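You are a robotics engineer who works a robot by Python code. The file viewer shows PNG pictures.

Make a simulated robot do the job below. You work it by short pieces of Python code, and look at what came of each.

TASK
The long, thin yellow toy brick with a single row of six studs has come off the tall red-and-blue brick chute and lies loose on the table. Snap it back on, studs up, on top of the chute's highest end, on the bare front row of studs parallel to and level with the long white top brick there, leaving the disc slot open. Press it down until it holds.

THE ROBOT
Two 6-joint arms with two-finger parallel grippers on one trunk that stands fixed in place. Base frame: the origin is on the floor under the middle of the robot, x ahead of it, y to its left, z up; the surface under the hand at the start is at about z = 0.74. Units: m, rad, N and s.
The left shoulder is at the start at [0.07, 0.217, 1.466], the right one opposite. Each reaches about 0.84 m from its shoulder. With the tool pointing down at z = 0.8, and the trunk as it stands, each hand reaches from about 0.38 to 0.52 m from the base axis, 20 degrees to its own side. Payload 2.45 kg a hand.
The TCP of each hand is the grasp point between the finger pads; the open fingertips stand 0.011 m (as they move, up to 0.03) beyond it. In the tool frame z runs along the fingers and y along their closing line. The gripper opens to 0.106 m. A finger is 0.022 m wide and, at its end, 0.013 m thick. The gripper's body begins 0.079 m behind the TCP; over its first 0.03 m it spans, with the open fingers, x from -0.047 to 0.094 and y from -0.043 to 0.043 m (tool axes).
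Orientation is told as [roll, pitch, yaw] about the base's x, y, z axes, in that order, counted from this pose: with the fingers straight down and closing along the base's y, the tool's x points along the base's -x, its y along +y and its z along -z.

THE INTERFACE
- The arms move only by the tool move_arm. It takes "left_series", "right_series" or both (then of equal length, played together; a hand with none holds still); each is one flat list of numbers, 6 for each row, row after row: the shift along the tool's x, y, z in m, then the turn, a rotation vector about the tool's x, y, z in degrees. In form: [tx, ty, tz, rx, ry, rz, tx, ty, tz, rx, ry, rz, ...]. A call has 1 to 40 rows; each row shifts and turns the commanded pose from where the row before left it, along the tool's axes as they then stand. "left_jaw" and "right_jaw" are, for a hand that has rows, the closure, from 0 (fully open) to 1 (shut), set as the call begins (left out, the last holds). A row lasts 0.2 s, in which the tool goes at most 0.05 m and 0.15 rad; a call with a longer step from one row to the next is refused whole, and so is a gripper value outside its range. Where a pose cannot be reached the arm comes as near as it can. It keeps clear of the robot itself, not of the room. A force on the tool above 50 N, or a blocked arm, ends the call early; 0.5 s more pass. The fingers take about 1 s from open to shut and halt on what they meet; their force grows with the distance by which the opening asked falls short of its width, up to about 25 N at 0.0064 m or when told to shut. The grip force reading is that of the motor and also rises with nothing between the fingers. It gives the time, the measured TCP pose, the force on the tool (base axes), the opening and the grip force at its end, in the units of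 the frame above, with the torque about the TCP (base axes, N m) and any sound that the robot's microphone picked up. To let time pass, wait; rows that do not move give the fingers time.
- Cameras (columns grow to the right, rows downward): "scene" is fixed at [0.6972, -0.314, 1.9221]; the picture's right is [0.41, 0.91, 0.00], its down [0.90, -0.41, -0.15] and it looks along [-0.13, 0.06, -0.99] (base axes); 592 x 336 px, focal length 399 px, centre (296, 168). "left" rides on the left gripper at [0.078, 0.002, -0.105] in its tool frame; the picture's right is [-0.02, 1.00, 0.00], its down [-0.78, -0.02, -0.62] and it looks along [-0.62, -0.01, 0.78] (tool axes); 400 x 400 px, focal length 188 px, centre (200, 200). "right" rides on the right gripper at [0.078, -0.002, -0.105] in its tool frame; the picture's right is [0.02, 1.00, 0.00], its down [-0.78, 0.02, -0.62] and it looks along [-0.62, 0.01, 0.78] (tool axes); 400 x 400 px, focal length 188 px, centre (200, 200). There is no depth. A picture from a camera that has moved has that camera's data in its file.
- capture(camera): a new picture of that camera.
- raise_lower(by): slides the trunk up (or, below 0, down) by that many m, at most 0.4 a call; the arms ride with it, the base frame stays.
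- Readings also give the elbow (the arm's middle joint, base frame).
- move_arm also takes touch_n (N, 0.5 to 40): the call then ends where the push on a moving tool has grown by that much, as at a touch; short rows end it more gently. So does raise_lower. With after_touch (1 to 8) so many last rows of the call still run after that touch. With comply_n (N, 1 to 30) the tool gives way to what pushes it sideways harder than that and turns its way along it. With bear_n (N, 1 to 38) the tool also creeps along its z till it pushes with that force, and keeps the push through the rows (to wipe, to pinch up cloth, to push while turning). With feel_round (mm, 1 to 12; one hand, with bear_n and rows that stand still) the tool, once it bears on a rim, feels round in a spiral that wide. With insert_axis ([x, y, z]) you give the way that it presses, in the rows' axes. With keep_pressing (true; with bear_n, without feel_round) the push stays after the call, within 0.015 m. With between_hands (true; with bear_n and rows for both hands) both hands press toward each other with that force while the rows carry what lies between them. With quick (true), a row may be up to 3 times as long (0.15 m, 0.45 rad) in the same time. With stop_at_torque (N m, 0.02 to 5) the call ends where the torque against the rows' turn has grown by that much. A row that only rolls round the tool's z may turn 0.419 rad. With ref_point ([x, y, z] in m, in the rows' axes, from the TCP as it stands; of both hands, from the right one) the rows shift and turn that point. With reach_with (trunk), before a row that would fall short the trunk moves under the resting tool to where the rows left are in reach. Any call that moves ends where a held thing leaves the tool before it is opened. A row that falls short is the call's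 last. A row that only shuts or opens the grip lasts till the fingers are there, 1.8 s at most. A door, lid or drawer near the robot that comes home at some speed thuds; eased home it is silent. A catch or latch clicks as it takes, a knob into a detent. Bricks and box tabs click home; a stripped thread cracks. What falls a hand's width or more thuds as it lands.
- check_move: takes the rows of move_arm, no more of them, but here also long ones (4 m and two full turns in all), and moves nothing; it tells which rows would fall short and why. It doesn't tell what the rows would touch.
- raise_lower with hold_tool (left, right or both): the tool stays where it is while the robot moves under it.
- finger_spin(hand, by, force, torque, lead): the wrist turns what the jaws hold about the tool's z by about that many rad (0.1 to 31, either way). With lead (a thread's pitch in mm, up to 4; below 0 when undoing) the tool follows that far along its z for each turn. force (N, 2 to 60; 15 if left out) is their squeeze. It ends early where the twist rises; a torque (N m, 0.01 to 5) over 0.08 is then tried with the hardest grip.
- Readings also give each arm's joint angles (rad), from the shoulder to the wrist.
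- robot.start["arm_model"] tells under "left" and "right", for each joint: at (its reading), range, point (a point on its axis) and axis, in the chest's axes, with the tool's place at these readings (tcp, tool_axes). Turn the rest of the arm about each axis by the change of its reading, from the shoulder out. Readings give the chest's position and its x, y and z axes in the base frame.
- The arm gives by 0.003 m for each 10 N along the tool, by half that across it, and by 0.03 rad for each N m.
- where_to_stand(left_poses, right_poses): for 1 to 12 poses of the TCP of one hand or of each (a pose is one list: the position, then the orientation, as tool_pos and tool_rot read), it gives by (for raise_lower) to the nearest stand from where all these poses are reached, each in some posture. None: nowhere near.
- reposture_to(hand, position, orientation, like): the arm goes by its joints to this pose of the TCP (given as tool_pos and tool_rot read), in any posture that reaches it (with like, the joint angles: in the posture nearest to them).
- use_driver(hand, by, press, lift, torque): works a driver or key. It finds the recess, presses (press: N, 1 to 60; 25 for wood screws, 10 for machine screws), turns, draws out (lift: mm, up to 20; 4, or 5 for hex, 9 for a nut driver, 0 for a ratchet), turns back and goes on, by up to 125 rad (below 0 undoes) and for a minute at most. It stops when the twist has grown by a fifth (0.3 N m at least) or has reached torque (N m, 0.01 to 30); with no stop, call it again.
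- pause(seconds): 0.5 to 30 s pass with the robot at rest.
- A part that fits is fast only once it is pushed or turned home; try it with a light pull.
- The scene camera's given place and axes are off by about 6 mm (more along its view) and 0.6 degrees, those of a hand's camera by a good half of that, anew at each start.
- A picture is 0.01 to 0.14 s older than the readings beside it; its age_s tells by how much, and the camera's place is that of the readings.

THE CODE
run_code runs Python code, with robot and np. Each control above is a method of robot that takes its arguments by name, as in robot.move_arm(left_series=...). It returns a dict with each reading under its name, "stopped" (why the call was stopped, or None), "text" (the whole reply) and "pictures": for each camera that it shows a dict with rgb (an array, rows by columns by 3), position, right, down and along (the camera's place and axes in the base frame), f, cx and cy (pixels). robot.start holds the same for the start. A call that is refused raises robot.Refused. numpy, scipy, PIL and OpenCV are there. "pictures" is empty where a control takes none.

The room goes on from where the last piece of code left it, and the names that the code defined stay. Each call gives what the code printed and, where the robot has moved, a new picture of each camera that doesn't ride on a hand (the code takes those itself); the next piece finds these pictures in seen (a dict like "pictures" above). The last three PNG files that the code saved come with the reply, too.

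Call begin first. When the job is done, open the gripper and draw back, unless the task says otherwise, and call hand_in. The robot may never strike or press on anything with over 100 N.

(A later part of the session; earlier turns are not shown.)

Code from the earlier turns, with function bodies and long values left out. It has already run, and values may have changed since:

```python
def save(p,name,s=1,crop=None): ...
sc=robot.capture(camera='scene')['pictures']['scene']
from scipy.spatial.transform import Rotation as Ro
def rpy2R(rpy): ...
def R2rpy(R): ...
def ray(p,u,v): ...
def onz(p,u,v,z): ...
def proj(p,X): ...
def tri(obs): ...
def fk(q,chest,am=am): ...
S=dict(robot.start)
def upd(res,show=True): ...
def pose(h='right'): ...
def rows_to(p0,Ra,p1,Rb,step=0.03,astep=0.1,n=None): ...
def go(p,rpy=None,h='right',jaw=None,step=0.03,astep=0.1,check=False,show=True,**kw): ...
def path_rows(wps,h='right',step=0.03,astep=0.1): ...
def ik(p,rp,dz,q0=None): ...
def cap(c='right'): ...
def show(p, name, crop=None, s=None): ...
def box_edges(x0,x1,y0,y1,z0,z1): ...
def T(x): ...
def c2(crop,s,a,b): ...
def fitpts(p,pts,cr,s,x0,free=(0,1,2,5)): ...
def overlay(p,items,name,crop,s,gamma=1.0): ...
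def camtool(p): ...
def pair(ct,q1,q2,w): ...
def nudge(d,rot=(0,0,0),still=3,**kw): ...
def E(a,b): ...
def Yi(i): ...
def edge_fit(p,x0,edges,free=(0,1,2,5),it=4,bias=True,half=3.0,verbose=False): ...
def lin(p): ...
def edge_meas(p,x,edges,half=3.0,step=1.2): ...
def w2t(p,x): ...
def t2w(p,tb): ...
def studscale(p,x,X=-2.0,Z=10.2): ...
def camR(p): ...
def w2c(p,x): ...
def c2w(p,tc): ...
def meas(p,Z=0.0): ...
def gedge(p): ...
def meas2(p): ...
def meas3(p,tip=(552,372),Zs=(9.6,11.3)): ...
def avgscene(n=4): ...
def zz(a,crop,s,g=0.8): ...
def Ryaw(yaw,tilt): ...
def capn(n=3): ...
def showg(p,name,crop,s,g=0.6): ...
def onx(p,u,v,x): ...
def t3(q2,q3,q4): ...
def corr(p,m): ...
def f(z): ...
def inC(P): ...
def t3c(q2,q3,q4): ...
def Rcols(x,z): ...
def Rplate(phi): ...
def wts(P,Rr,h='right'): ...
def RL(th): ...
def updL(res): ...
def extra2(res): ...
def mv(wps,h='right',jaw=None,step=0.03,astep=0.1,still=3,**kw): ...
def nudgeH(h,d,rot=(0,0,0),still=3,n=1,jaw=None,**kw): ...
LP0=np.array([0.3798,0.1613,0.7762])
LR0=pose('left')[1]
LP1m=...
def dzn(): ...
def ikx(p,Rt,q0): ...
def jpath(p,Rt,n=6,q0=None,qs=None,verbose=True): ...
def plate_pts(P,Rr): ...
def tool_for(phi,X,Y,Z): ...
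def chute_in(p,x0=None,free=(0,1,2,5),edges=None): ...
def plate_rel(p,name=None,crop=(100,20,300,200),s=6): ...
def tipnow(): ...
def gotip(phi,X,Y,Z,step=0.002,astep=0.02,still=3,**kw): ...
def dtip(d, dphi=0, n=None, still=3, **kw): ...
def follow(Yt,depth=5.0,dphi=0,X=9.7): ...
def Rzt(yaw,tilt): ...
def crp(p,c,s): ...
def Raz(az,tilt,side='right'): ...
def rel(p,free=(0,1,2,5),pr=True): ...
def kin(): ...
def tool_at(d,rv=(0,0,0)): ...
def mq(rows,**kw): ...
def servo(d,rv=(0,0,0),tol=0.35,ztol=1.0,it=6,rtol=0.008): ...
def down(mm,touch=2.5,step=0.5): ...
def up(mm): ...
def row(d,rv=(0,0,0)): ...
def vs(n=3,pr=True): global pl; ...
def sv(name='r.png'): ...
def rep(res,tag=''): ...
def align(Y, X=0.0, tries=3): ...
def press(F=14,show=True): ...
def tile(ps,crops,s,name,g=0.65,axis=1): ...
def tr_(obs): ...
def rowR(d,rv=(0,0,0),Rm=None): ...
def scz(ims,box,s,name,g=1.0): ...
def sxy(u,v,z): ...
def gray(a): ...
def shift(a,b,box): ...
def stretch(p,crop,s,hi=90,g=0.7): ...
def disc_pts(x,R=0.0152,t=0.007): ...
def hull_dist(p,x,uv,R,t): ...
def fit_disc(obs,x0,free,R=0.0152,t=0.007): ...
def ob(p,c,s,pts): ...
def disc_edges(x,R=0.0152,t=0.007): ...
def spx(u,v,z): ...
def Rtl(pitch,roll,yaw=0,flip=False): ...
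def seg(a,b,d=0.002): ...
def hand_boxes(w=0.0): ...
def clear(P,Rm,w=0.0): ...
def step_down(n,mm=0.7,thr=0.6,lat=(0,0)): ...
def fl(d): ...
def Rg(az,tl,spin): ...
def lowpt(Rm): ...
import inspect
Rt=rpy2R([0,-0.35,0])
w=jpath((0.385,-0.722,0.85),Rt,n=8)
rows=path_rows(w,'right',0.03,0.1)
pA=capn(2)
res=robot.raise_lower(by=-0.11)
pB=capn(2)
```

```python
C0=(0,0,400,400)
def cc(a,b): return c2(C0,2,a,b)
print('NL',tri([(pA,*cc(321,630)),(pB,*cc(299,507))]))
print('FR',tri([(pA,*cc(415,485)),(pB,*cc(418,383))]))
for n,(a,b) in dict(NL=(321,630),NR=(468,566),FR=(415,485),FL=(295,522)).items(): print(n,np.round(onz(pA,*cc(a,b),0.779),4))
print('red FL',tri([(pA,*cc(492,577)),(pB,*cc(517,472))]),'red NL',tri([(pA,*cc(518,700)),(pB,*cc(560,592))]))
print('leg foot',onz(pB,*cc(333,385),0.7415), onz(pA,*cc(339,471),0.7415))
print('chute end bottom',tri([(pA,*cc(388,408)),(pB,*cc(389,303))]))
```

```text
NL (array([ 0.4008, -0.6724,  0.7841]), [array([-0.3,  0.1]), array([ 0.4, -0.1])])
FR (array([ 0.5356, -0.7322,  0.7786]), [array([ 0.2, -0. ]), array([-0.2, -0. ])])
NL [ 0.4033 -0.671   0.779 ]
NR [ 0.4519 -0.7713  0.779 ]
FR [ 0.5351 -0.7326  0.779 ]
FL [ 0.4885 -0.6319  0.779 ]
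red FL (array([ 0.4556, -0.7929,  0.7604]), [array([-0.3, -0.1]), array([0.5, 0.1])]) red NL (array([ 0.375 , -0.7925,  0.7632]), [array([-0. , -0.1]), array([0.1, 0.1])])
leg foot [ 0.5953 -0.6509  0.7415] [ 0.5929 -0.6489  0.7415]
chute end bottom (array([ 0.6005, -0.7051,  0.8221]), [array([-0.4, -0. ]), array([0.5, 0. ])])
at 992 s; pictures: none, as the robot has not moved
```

```python
r=mv([(np.array([0.372,-0.723,0.85]),Rt)])
res=robot.raise_lower(by=-0.04);upd(res);print(dzn(),S['right_joint angles'])
r=mv([(np.array([0.372,-0.723,0.779]),Rt)],step=0.01,touch_n=5)
p1=capn(2);showg(p1,'a.png',C0,2,0.8)
if r is not None and not r['stopped']:
    r=mv([(np.array([0.425,-0.723,0.779]),rpy2R([0,-0.42,0]))],step=0.005,touch_n=5)
    print(dzn(),S['right_joint angles'])
    p2=capn(2);showg(p2,'b.png',C0,2,0.8)
```

```text
t 993.0 stop None pos [0.371, -0.7221, 0.8485] rot [0.001, -0.356, 0.0] F [0.7, 0.0, -0.8] T [0.0, 0.0, -0.01] w 0.0552 gf 0.0 {}
t 994.1 stop None pos [0.3707, -0.723, 0.8095] rot [0.001, -0.354, 0.0] F [-0.1, -0.6, 0.4] T [-0.01, 0.02, 0.03] w 0.0552 gf 0.1 {}
-0.2772999999999999 [-0.417, 1.436, 0.0, 0.949, 2.004, -0.895, -0.829]
t 996.1 stop None pos [0.3719, -0.7217, 0.7788] rot [0.001, -0.354, 0.0] F [-0.7, 0.9, 0.6] T [-0.01, 0.01, -0.02] w 0.0552 gf 0.0 {}
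t 999.1 stop None pos [0.4241, -0.7233, 0.7775] rot [0.003, -0.415, -0.006] F [-0.9, 0.4, 0.6] T [0.0, -0.02, 0.01] w 0.0552 gf 0.1 {}
-0.2772999999999999 [0.291, 1.07, 0.0, 0.627, 1.368, -1.093, -0.922]
at 999 s; pictures: scene, a.png, b.png
```

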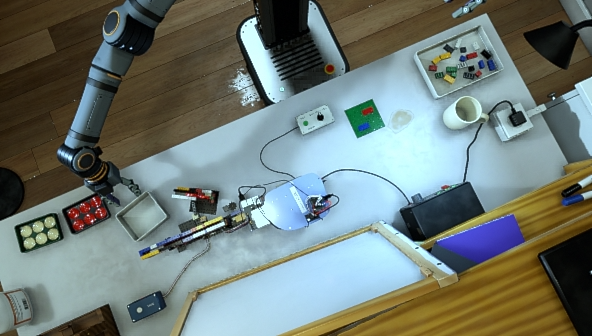

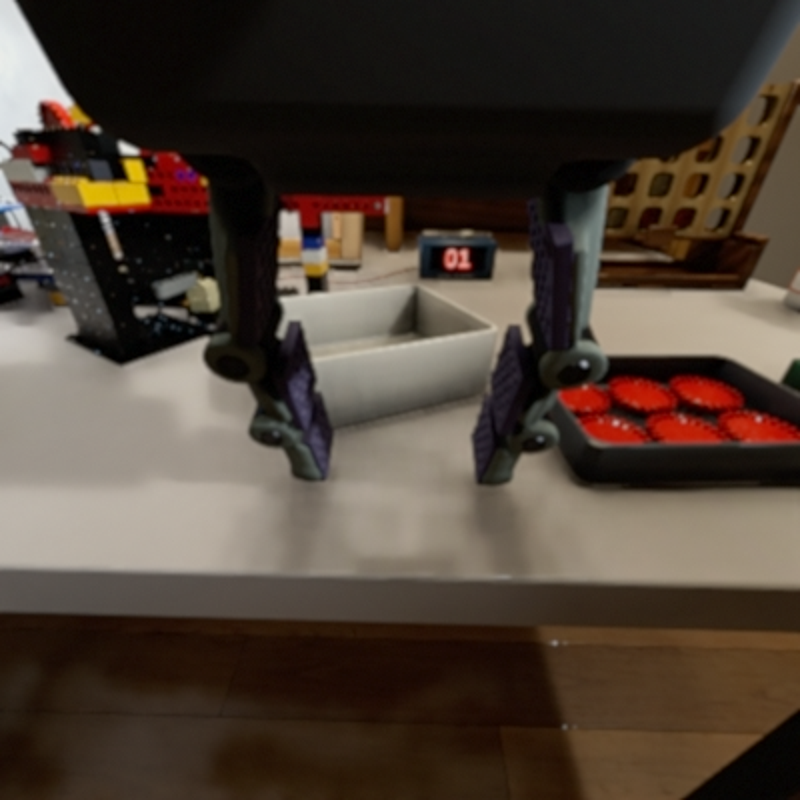

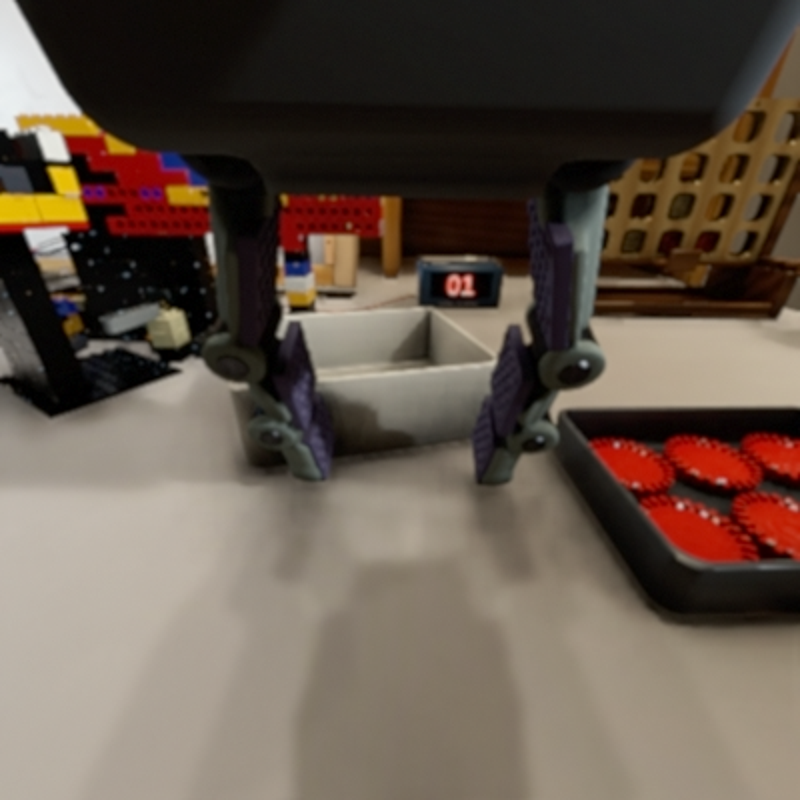

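```python
for n,(a,b) in dict(NL=(229,391),FR=(433,307),FL=(283,313)).items(): print(n,np.round(onz(p2,*cc(a,b),0.779),4))
r=mv([(np.array([0.455,-0.724,0.778]),rpy2R([0,-0.51,0]))],step=0.005,touch_n=5)
print(dzn(),S['right_joint angles'])
p2=capn(2);showg(p2,'b.png',C0,2,0.8)
now=avgscene(3);scz([sc['rgb'],now],(90,160,220,300),4,'a.png',0.8)
```

```text
NL [ 0.4356 -0.6589  0.779 ]
FR [ 0.5663 -0.743   0.779 ]
FL [ 0.5466 -0.6466  0.779 ]
t 1001.3 stop None pos [0.4565, -0.7229, 0.7784] rot [-0.003, -0.508, 0.005] F [-0.1, 0.7, -0.4] T [-0.01, 0.0, -0.03] w 0.0552 gf 0.0 {}
-0.2772999999999999 [0.478, 1.004, 0.0, 0.463, 1.326, -1.051, -1.056]
at 1001 s; pictures: scene, b.png, a.png
```

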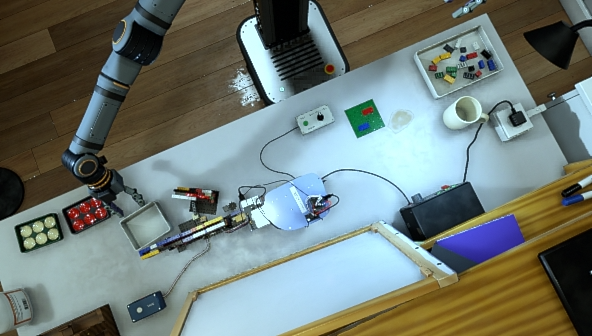

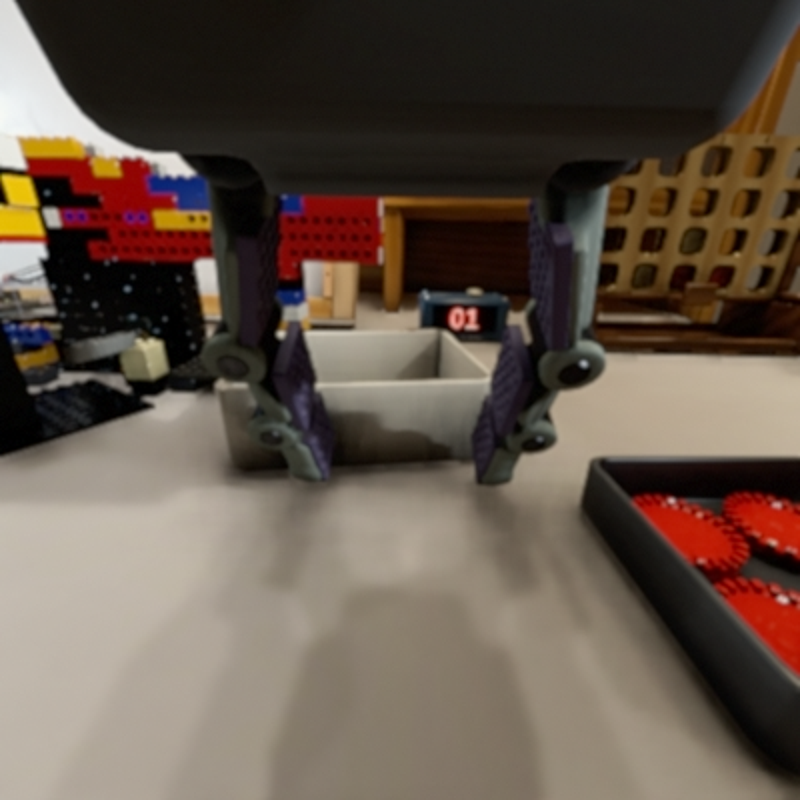

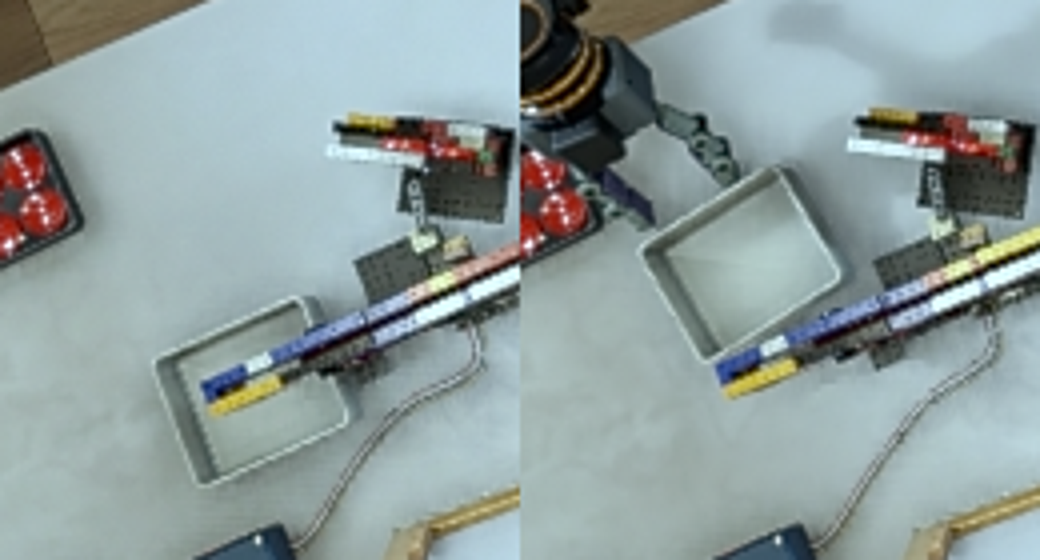

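```python
for n,(u,v) in dict(NR=(119.5,222.5),NL=(155.75,201.25),FL=(172,228.75),FR=(137,250.75)).items(): print('now',n,np.round(onz(sc,u,v,0.78),4),np.round(spx(u,v,0.78),4))
for n,(u,v) in dict(NR=(128,250.5),NL=(166.5,233.25),FL=(178.75,265),FR=(140,282)).items(): print('orig',n,np.round(onz(sc,u,v,0.78),4),np.round(spx(u,v,0.78),4))
for n,(a,b) in dict(NL=(217,383),FR=(444,329)).items(): print(n,np.round(onz(p2,*cc(a,b),0.78),4))
```

```text
now NR [ 0.4799 -0.765   0.78  ] [ 0.4928 -0.7563  0.78  ]
now NL [ 0.4664 -0.6493  0.78  ] [ 0.4794 -0.6407  0.78  ]
now FL [ 0.5578 -0.636   0.78  ] [ 0.5706 -0.6274  0.78  ]
now FR [ 0.5739 -0.7482  0.78  ] [ 0.5865 -0.7396  0.78  ]
orig NR [ 0.5628 -0.771   0.78  ] [ 0.5754 -0.7623  0.78  ]
orig NL [ 0.563  -0.6548  0.78  ] [ 0.5758 -0.6463  0.78  ]
orig FL [ 0.6586 -0.6561  0.78  ] [ 0.6711 -0.6477  0.78  ]
orig FR [ 0.6568 -0.7713  0.78  ] [ 0.6693 -0.7628  0.78  ]
NL [ 0.4745 -0.6522  0.78  ]
FR [ 0.5866 -0.7511  0.78  ]
at 1001 s; pictures: none, as the robot has not moved
```

```python
R65=rpy2R([0,-0.66,0])
r=mv([(np.array([0.445,-0.724,0.780]),rpy2R([0,-0.51,0])),(np.array([0.445,-0.724,0.825]),rpy2R([0,-0.55,0]))],step=0.015)
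res=robot.raise_lower(by=-0.025,hold_tool='right');upd(res);print(dzn(),S['right_joint angles'])
r=mv([(np.array([0.51,-0.725,0.825]),R65)],step=0.015,jaw=0.97)
print(dzn(),S['right_joint angles'])
if r is not None:
    r=mv([(np.array([0.513,-0.728,0.790]),R65)],step=0.007,touch_n=4)
p2=capn(2);showg(p2,'b.png',C0,2,0.8)
now=avgscene(3);scz([sc['rgb'],now],(90,160,220,300),4,'a.png',0.8)
```

```text
t 1002.9 stop None pos [0.4431, -0.7256, 0.8251] rot [-0.002, -0.552, -0.001] F [0.4, 0.5, 0.3] T [-0.03, -0.03, 0.02] w 0.0552 gf 0.0 {}
t 1004.1 stop None pos [0.4433, -0.7259, 0.8251] rot [-0.002, -0.552, -0.001] F [0.2, -0.2, 0.6] T [-0.01, 0.0, 0.01] w 0.0552 gf 0.1 {}
-0.30279999999999996 [0.024, 1.271, 0.0, 0.855, 1.733, -0.988, -0.845]
t 1005.7 stop None pos [0.5101, -0.7243, 0.8251] rot [-0.003, -0.658, 0.005] F [0.0, -0.1, -0.7] T [0.02, 0.02, -0.04] w 0.0029 gf 0.0 {}
-0.30279999999999996 [0.572, 1.033, 0.0, 0.532, 1.36, -1.066, -1.012]
NOT MOVED: right hand would fall short: row 5, 6 (row 5: the arm is stretched; short by 0.006 m and 0.0 rad; the last pose is in reach with the trunk moved by -0.05 m; with reach_with the robot looks for a place from which the rows are in reach)
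at 1006 s; pictures: scene, b.png, a.png
```

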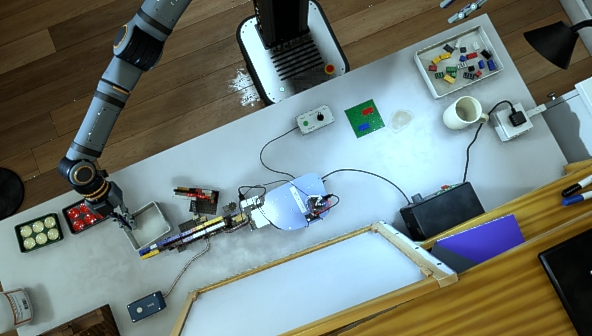

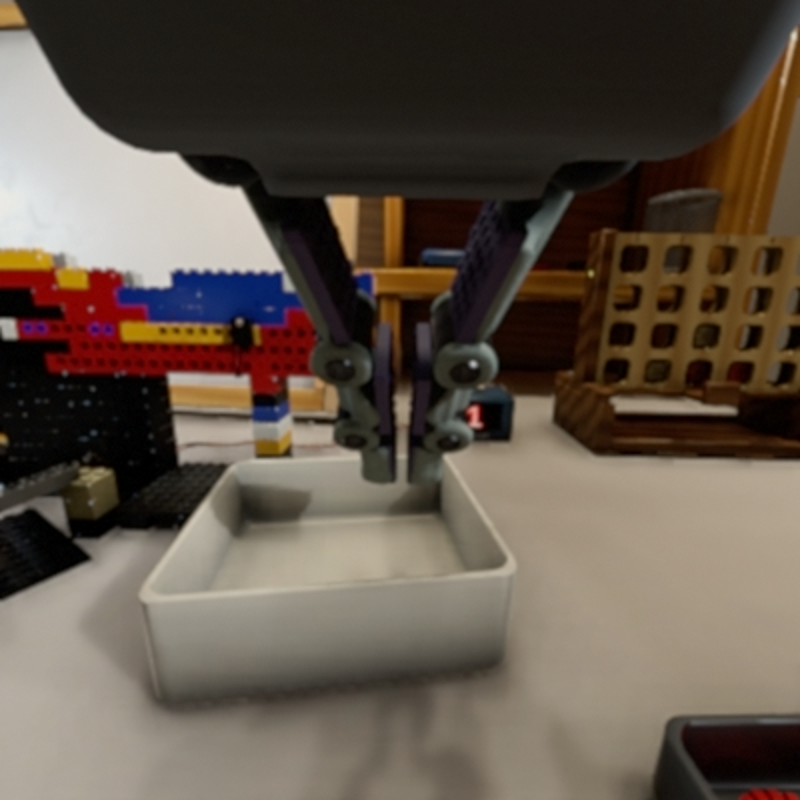

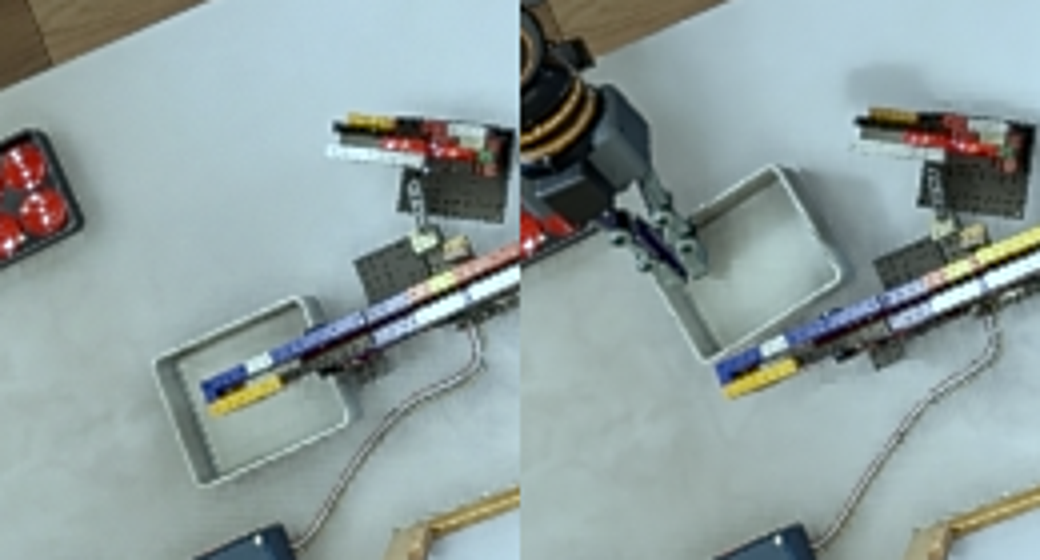

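```python
res=robot.raise_lower(by=-0.035,touch_n=4);upd(res);print(dzn(),S['right_joint angles'])
res=robot.raise_lower(by=-0.035,hold_tool='right');upd(res);print(dzn(),S['right_joint angles'],S['left_tool_pos'])
r=mv([(np.array([0.514,-0.752,0.789]),R65)],step=0.004,touch_n=4)
print(dzn(),S['right_joint angles'])
p2=capn(2);showg(p2,'b.png',C0,2,0.8)
now=avgscene(3);scz([sc['rgb'],now],(90,160,220,300),4,'a.png',0.8)
```

```text
t 1008.5 stop None pos [0.5112, -0.7251, 0.7889] rot [-0.003, -0.658, 0.003] F [-0.8, -0.3, 0.7] T [0.0, 0.02, 0.02] w 0.0029 gf 0.0 {}
-0.3367 [0.586, 1.028, 0.0, 0.52, 1.351, -1.066, -1.019]
t 1010.0 stop None pos [0.5109, -0.7247, 0.7885] rot [-0.003, -0.658, 0.003] F [-0.8, 0.2, 0.0] T [0.0, -0.02, 0.0] w 0.0029 gf 0.0 {}
-0.3718999999999999 [0.508, 1.093, 0.0, 0.656, 1.393, -1.101, -0.913] [0.3993, 0.2389, 1.0059]
NOT MOVED: right hand would fall short: row 6, 7 (row 6: the arm is stretched; short by 0.003 m and 0.0 rad; the last pose is in reach with the trunk moved by -0.05 m; with reach_with the robot looks for a place from which the rows are in reach)
-0.3718999999999999 [0.508, 1.093, 0.0, 0.656, 1.393, -1.101, -0.913]
at 1010 s; pictures: scene, b.png, a.png
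```

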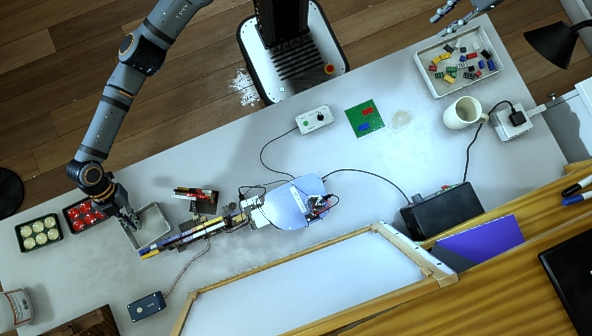

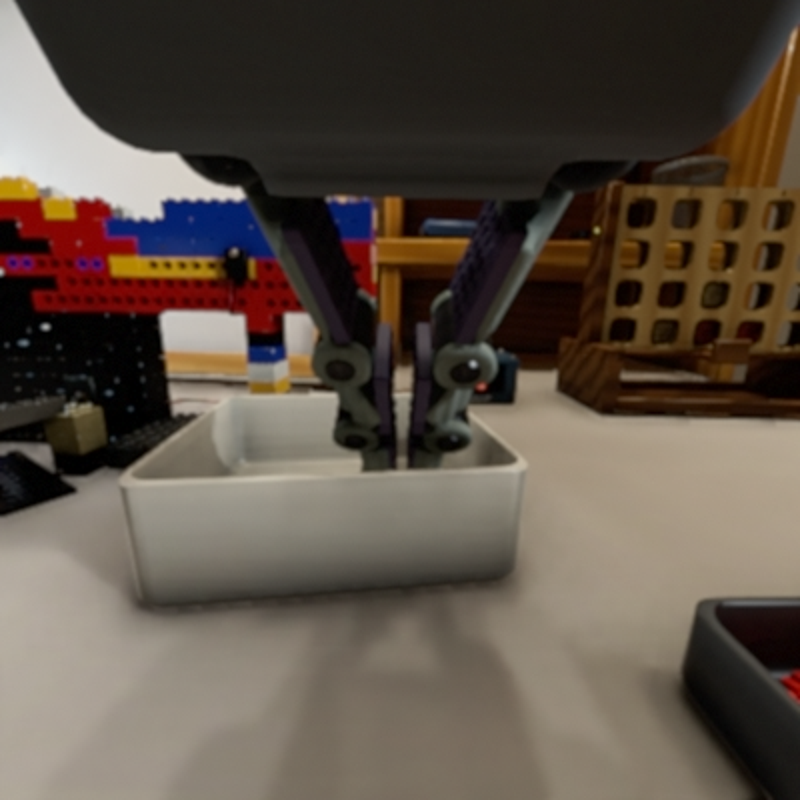

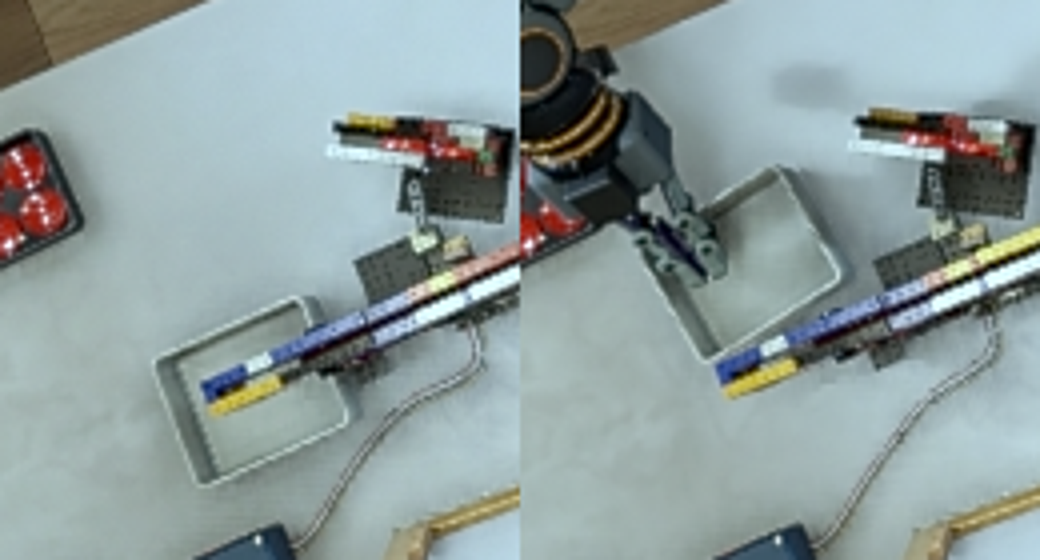

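```python
Ry=Ro.from_rotvec([0,0,-0.2]).as_matrix()@R65
r=mv([(np.array([0.514,-0.728,0.789]),Ry),(np.array([0.514,-0.752,0.789]),Ry)],step=0.004,astep=0.05,touch_n=4)
print(dzn(),S['right_joint angles'])
p2=capn(2);showg(p2,'b.png',C0,2,0.8)
now=avgscene(3);scz([sc['rgb'],now],(90,160,220,300),4,'a.png',0.8)
```

```text
t 1013.1 stop None pos [0.5128, -0.7522, 0.791] rot [0.005, -0.662, -0.202] F [-0.8, 1.2, -0.7] T [0.01, 0.0, 0.02] w 0.0029 gf 0.1 {}
-0.3718999999999999 [0.572, 1.072, 0.0, 0.611, 1.255, -1.025, -0.728]
at 1013 s; pictures: scene, b.png, a.png
```

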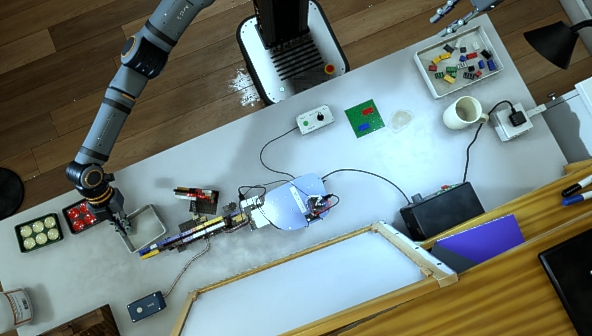

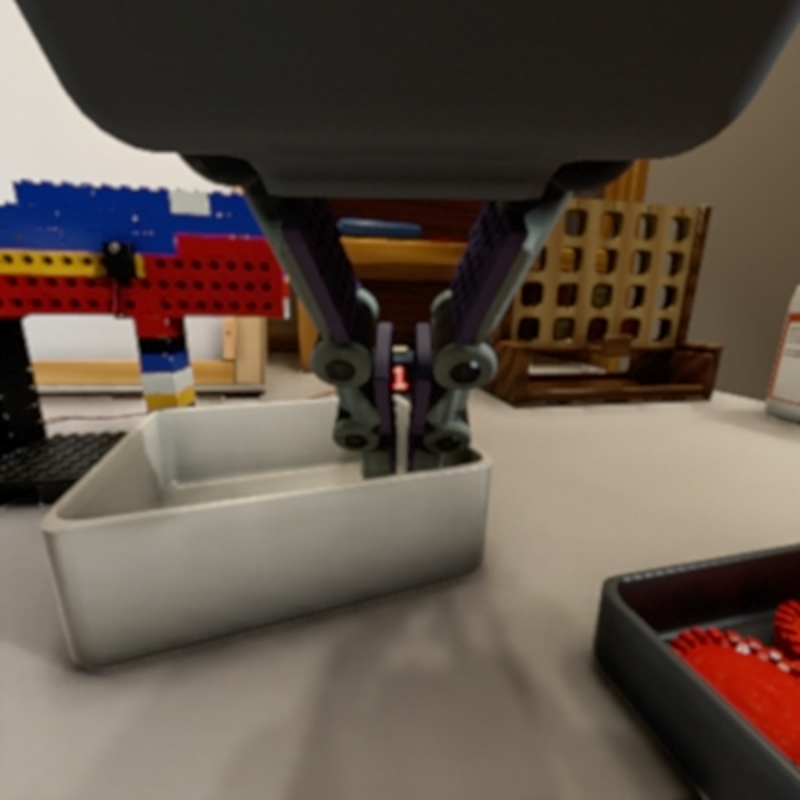

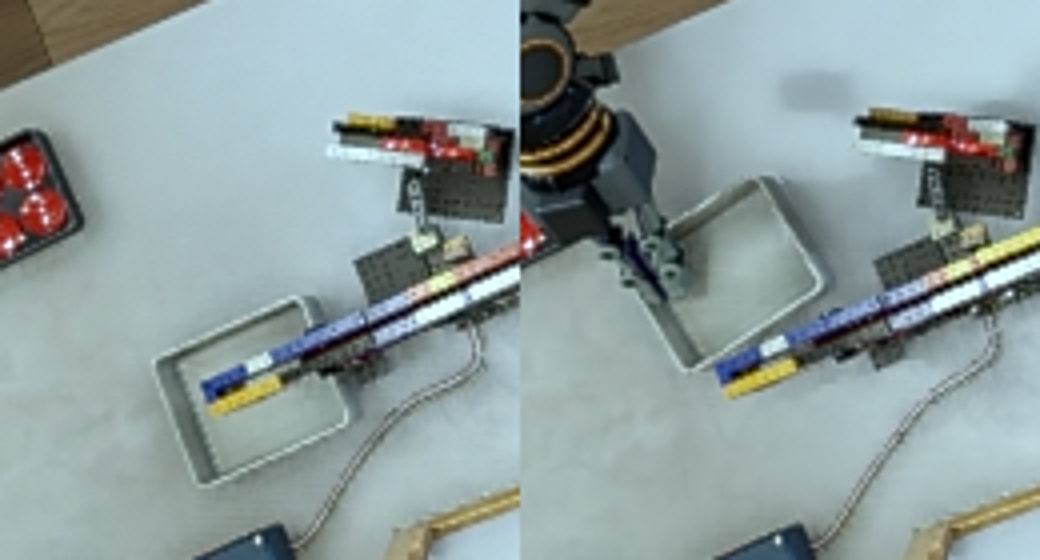

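```python
Ry2=Ro.from_rotvec([0,0,-0.25]).as_matrix()@rpy2R([0,-0.72,0])
r=mv([(np.array([0.520,-0.745,0.789]),Ry2),(np.array([0.530,-0.745,0.788]),Ry2),(np.array([0.530,-0.759,0.788]),Ry2)],step=0.004,astep=0.05,touch_n=4)
print(dzn(),S['right_joint angles'])
p2=capn(2);showg(p2,'b.png',C0,2,0.8)
now=avgscene(3);scz([sc['rgb'],now],(90,160,220,300),4,'a.png',0.8)
```

```text
t 1016.0 stop None pos [0.5305, -0.7582, 0.7862] rot [0.005, -0.723, -0.253] F [0.6, 0.0, -0.1] T [-0.06, 0.03, 0.04] w 0.0029 gf 0.0 {}
-0.3718999999999999 [0.667, 1.023, 0.0, 0.513, 1.211, -0.942, -0.757]
at 1016 s; pictures: scene, b.png, a.png
```

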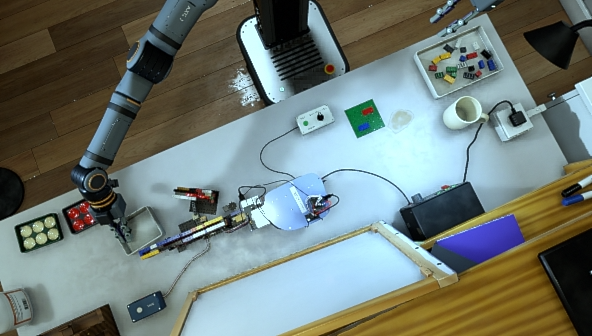

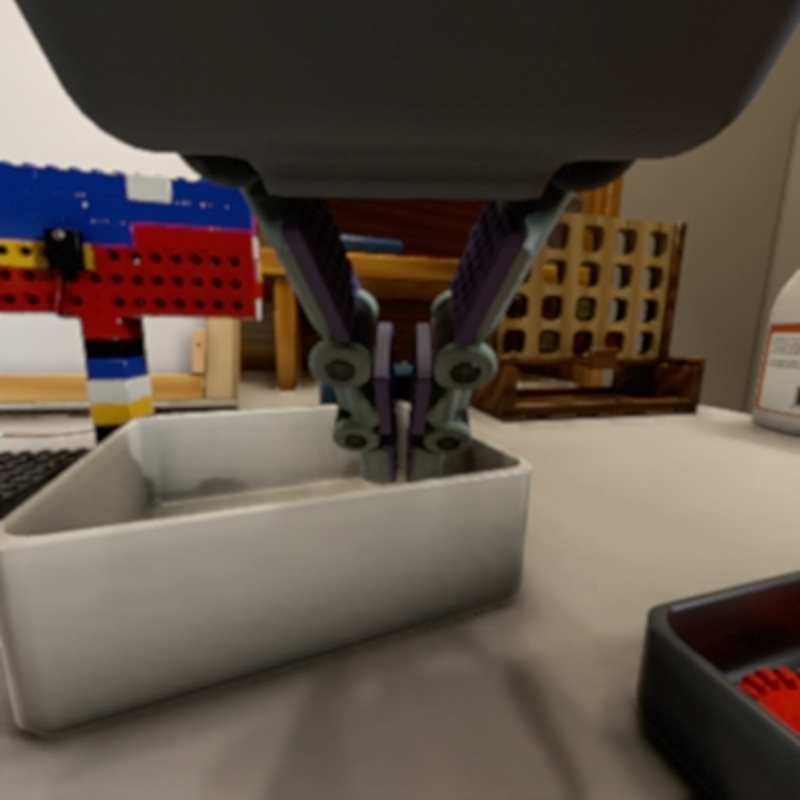

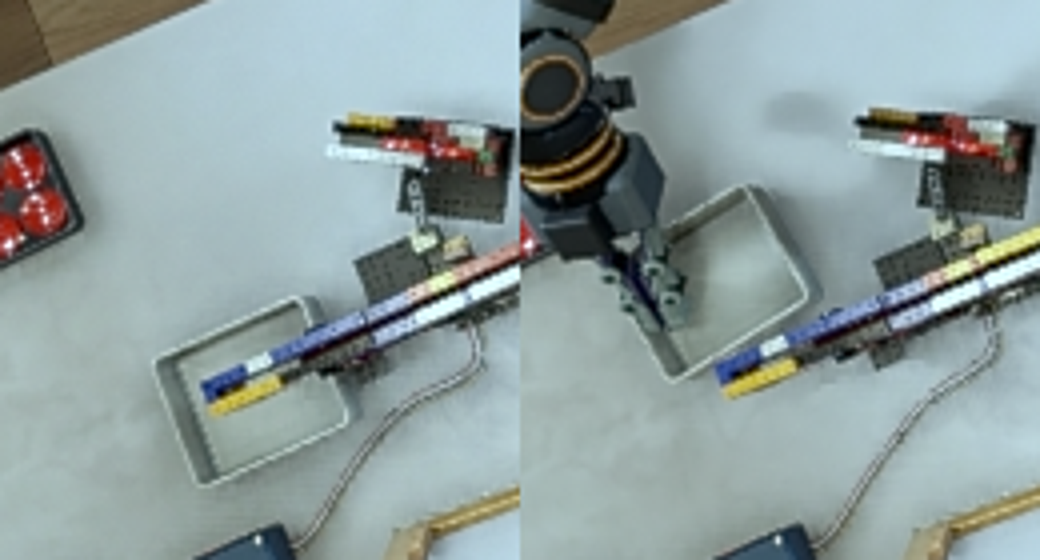

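```python
r=mv([(np.array([0.525,-0.742,0.788]),Ry2),(np.array([0.51,-0.735,0.828]),Ry2)],step=0.01,astep=0.05)
print(dzn(),S['right_joint angles'])
for dz in (-0.30,-0.335,-0.37):
    for p,t in [((0.442,-0.728,0.828),0.6),((0.442,-0.728,0.778),0.6),((0.50,-0.726,0.778),0.72),((0.543,-0.724,0.778),0.8),((0.543,-0.724,0.78),0.87)]:
        print(dz,p,t,ik(np.array(p),rpy2R([0,-t,0]),dz,S['right_joint angles'])[:2])
```

```text
t 1018.0 stop None pos [0.5097, -0.7348, 0.8282] rot [-0.007, -0.72, -0.248] F [0.4, 0.1, -1.2] T [0.01, -0.02, -0.02] w 0.0029 gf 0.0 {}
-0.3718999999999999 [0.145, 1.283, 0.0, 0.981, 1.517, -0.853, -0.419]
-0.3 (0.442, -0.728, 0.828) 0.6 (array([ 0.01,  1.27,  0.  ,  0.84,  1.8 , -0.95, -0.9 ]), 0.0)
-0.3 (0.442, -0.728, 0.778) 0.6 (array([ 0.2 ,  1.11,  0.  ,  0.66,  1.64, -0.98, -1.03]), 0.0)
-0.3 (0.5, -0.726, 0.778) 0.72 (array([ 0.73,  0.95,  0.  ,  0.19,  1.42, -0.96, -1.33]), 0.0027)
-0.3 (0.543, -0.724, 0.778) 0.8 (array([ 0.77,  0.9 ,  0.  ,  0.19,  1.45, -0.86, -1.35]), 0.016)
-0.3 (0.543, -0.724, 0.78) 0.87 (array([ 0.73,  0.91,  0.  ,  0.19,  1.58, -0.85, -1.43]), 0.0148)
-0.335 (0.442, -0.728, 0.828) 0.6 (array([-0.17,  1.41,  0.  ,  0.92,  2.01, -0.91, -0.87]), 0.0)
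-0.335 (0.442, -0.728, 0.778) 0.6 (array([ 0.07,  1.21,  0.  ,  0.79,  1.75, -0.96, -0.93]), 0.0)
-0.335 (0.5, -0.726, 0.778) 0.72 (array([ 0.5 ,  1.03,  0.  ,  0.51,  1.51, -1.  , -1.1 ]), 0.0)
-0.335 (0.543, -0.724, 0.778) 0.8 (array([ 0.84,  0.93,  0.  ,  0.19,  1.38, -0.94, -1.31]), 0.0067)
-0.335 (0.543, -0.724, 0.78) 0.87 (array([ 0.8 ,  0.94,  0.  ,  0.19,  1.51, -0.92, -1.38]), 0.0051)
-0.37 (0.442, -0.728, 0.828) 0.6 (array([-0.34,  1.57,  0.  ,  0.92,  2.26, -0.89, -0.91]), 0.0041)
-0.37 (0.442, -0.728, 0.778) 0.6 (array([-0.08,  1.34,  0.  ,  0.88,  1.9 , -0.93, -0.88]), 0.0)
-0.37 (0.5, -0.726, 0.778) 0.72 (array([ 0.39,  1.11,  0.  ,  0.67,  1.56, -1.01, -0.97]), 0.0)
-0.37 (0.543, -0.724, 0.778) 0.8 (array([ 0.79,  0.98,  0.  ,  0.33,  1.37, -1.01, -1.19]), 0.0)
-0.37 (0.543, -0.724, 0.78) 0.87 (array([ 0.66,  1.  ,  0.  ,  0.42,  1.53, -0.97, -1.2 ]), 0.0)
at 1018 s; pictures: scene
```

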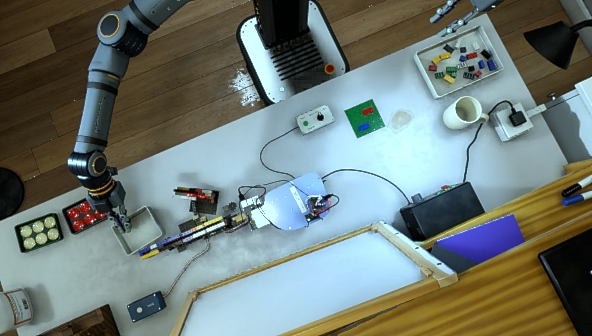

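```python
res=robot.raise_lower(by=0.04,hold_tool='right');upd(res);print(dzn(),S['right_joint angles'])
r=mv([(np.array([0.442,-0.727,0.828]),rpy2R([0,-0.6,0]))],step=0.015,astep=0.06,jaw=0.48)
assert r is not None
res=robot.raise_lower(by=-0.049,touch_n=4);upd(res);print(dzn(),S['right_joint angles'],S['left_tool_pos'])
assert not res['stopped']
r=mv([(np.array([0.485,-0.728,0.778]),rpy2R([0,-0.69,0]))],step=0.005,touch_n=4)
print(dzn(),S['right_joint angles'])
p2=capn(2);showg(p2,'b.png',C0,2,0.8)
now=avgscene(3);scz([sc['rgb'],now],(90,160,220,300),4,'a.png',0.8)
```

```text
t 1019.3 stop None pos [0.51, -0.7347, 0.8282] rot [-0.007, -0.72, -0.248] F [0.4, -0.2, -0.3] T [-0.01, 0.02, 0.01] w 0.0029 gf 0.0 {}
-0.3336999999999999 [0.197, 1.189, 0.0, 0.911, 1.459, -0.834, -0.489]
t 1021.0 stop None pos [0.4407, -0.7284, 0.8276] rot [0.001, -0.598, 0.0] F [0.2, 0.1, -0.8] T [0.0, 0.01, 0.01] w 0.0555 gf 0.1 {}
t 1025.0 stop None pos [0.4416, -0.728, 0.7787] rot [0.001, -0.598, 0.0] F [-0.1, -0.5, -0.6] T [-0.02, 0.01, 0.02] w 0.0555 gf 0.0 {}
-0.3819999999999999 [-0.246, 1.456, 0.0, 0.927, 2.105, -0.871, -0.897] [0.3997, 0.2377, 0.9978]
t 1027.7 stop None pos [0.486, -0.7288, 0.7787] rot [0.0, -0.689, 0.0] F [-0.7, 1.0, 0.0] T [-0.01, -0.01, 0.0] w 0.0555 gf 0.1 {}
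-0.3819999999999999 [0.23, 1.206, 0.0, 0.787, 1.676, -0.998, -0.901]
at 1028 s; pictures: scene, b.png, a.png
```

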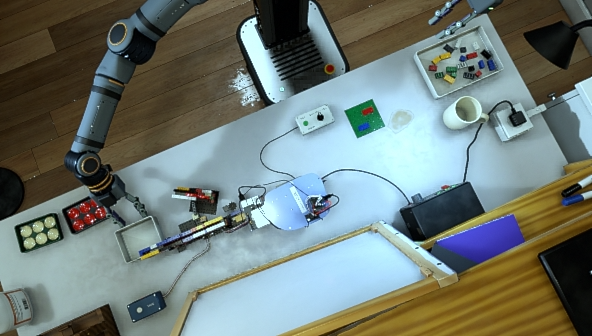

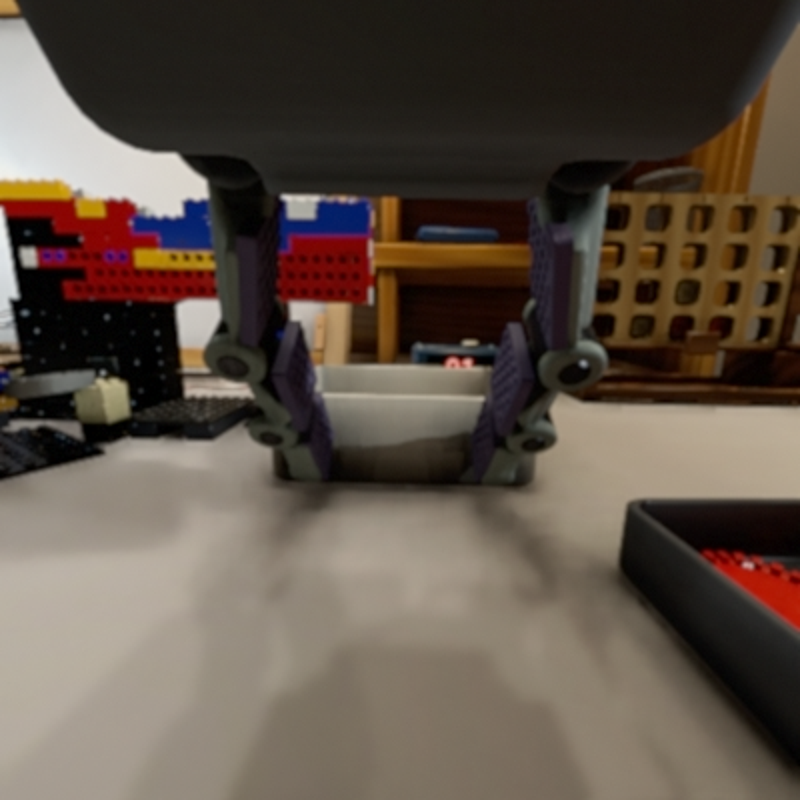

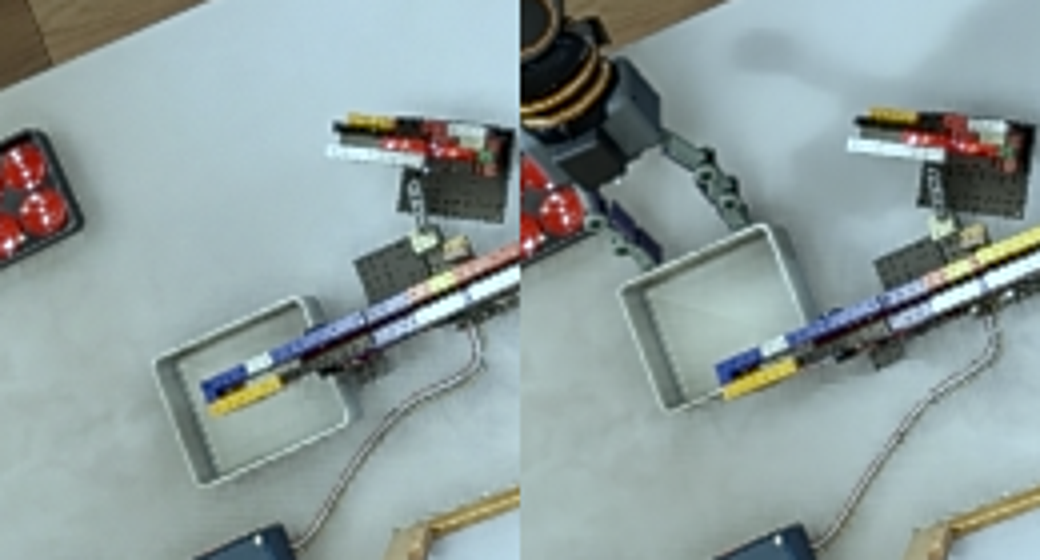

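```python
before=now.copy()
r=mv([(np.array([0.541,-0.719,0.778]),rpy2R([0,-0.80,0]))],step=0.005,touch_n=3)
print(dzn(),S['right_joint angles'])
r=mv([(np.array([0.50,-0.719,0.782]),rpy2R([0,-0.72,0]))],step=0.01)
p2=capn(2);showg(p2,'b.png',C0,2,0.8)
now=avgscene(3);scz([sc['rgb'],now],(90,160,220,300),4,'a.png',0.8)
print(shift(before,now,(185,215,235,245)))
```

```text
t 1030.8 stop None pos [0.5395, -0.7198, 0.7769] rot [-0.004, -0.799, 0.006] F [0.5, 0.7, 0.4] T [-0.02, -0.01, 0.0] w 0.0555 gf 0.0 {}
-0.3819999999999999 [0.546, 1.044, 0.0, 0.599, 1.494, -0.995, -1.023]
t 1032.3 stop None pos [0.5008, -0.7184, 0.7834] rot [0.007, -0.725, -0.009] F [0.8, 0.6, 0.2] T [-0.01, 0.03, -0.01] w 0.0555 gf 0.0 {}
[-0.  0.]
at 1032 s; pictures: scene, b.png, a.png
```

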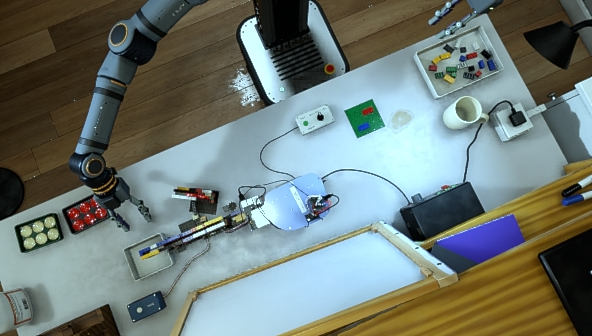

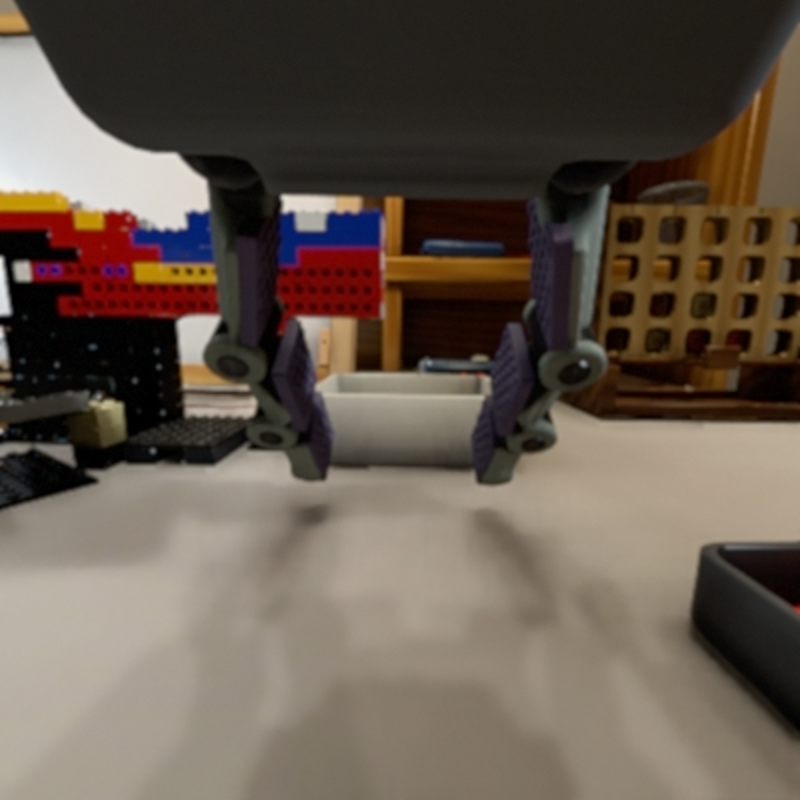

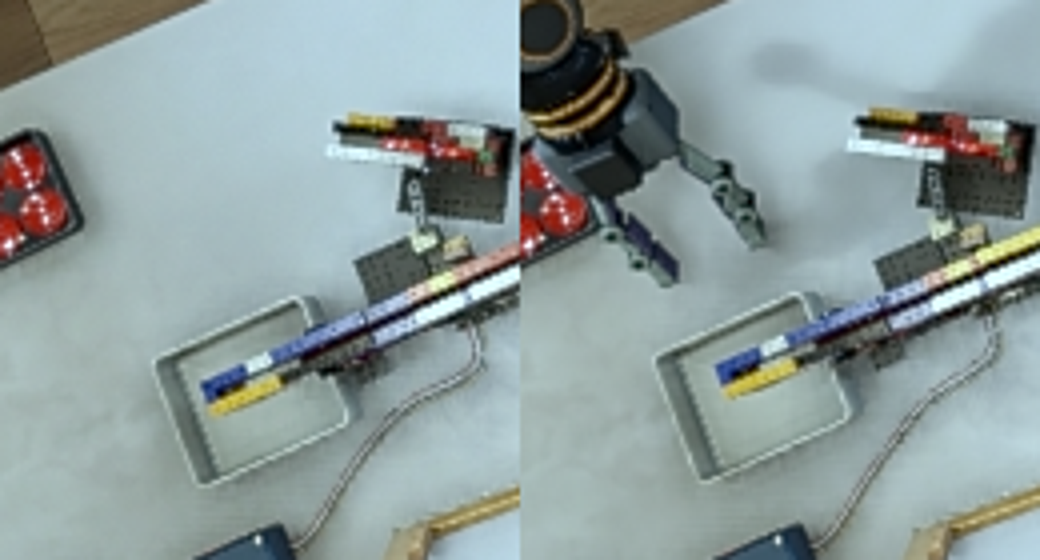

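```python
res=robot.raise_lower(by=0.26);upd(res);print(dzn(),S['right_joint angles'],S['left_tool_pos'],S['left_joint angles'])
r=mv([(np.array([0.42,-0.62,1.04]),rpy2R([0,-0.4,0]))],jaw=0.0)
print(dzn(),S['right_joint angles'])
print(LP0,LP1m,np.round(LR0,3))
now=avgscene(3);scz([sc['rgb'],now],(320,40,440,150),4,'a.png',0.8)
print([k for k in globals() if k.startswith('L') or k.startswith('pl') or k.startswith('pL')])
```

```text
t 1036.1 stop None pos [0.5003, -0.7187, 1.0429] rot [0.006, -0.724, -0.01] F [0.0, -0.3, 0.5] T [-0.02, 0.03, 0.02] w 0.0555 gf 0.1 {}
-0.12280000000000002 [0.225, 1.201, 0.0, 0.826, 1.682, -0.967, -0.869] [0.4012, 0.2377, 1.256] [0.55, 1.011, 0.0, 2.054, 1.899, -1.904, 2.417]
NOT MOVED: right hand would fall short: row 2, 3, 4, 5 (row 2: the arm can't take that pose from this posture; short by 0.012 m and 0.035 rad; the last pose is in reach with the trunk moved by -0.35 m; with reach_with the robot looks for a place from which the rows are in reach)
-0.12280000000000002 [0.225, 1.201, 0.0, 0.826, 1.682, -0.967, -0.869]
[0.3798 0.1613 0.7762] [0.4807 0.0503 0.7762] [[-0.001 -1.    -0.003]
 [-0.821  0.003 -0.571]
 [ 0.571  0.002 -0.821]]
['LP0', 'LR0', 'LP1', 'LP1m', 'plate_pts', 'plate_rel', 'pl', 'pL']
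at 1036 s; pictures: scene, a.png
```

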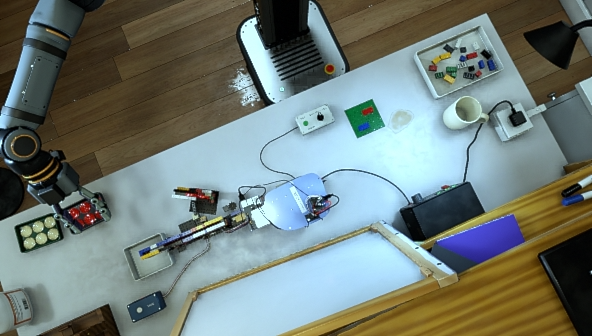

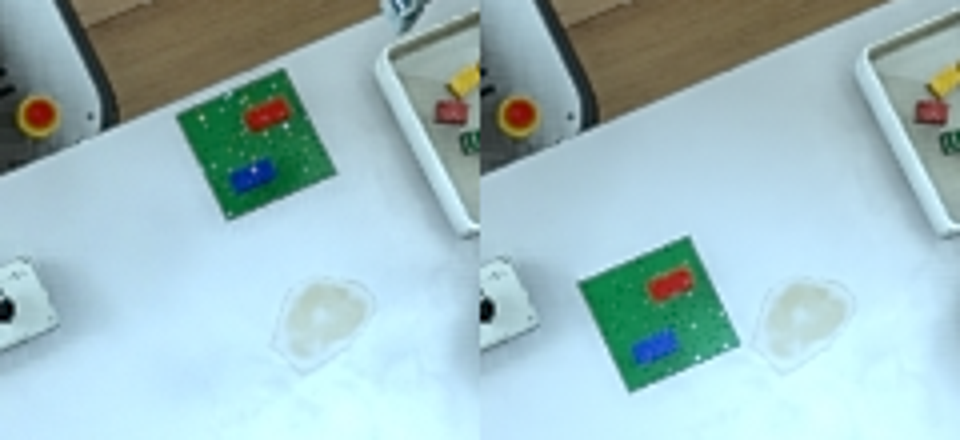

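```python
mq([0]*6*5,right_jaw=0.0)
a=onz(sc,386.75,68.75,0.755);b=onz(sc,367.75,111.25,0.755);print(a,b,b-a,LP1m-LP0)
r=mv([(np.array([0.44,0.15,1.05]),LR0),(np.array([0.4807,0.0503,0.84]),LR0)],h='left',jaw=0.73)
print(S['left_joint angles'],dzn())
pl1=robot.capture(camera='left')['pictures']['left'];showg(pl1,'a.png',C0,2,0.8)
```

```text
[0.3764 0.1375 0.755 ] [0.4733 0.0256 0.755 ] [ 0.097  -0.1119  0.    ] [ 0.1009 -0.111   0.    ]
t 1042.4 stop None L pos [0.4817, 0.049, 0.8394] rot [0.005, 0.61, 1.57] F [0.29, -0.03, -0.54] T [0.02, 0.02, 0.0] w 0.029 gf 0.1
[0.202, -0.099, 0.0, 1.337, 0.515, -1.538, 1.571] -0.12159999999999993
at 1042 s; pictures: scene, a.png
```

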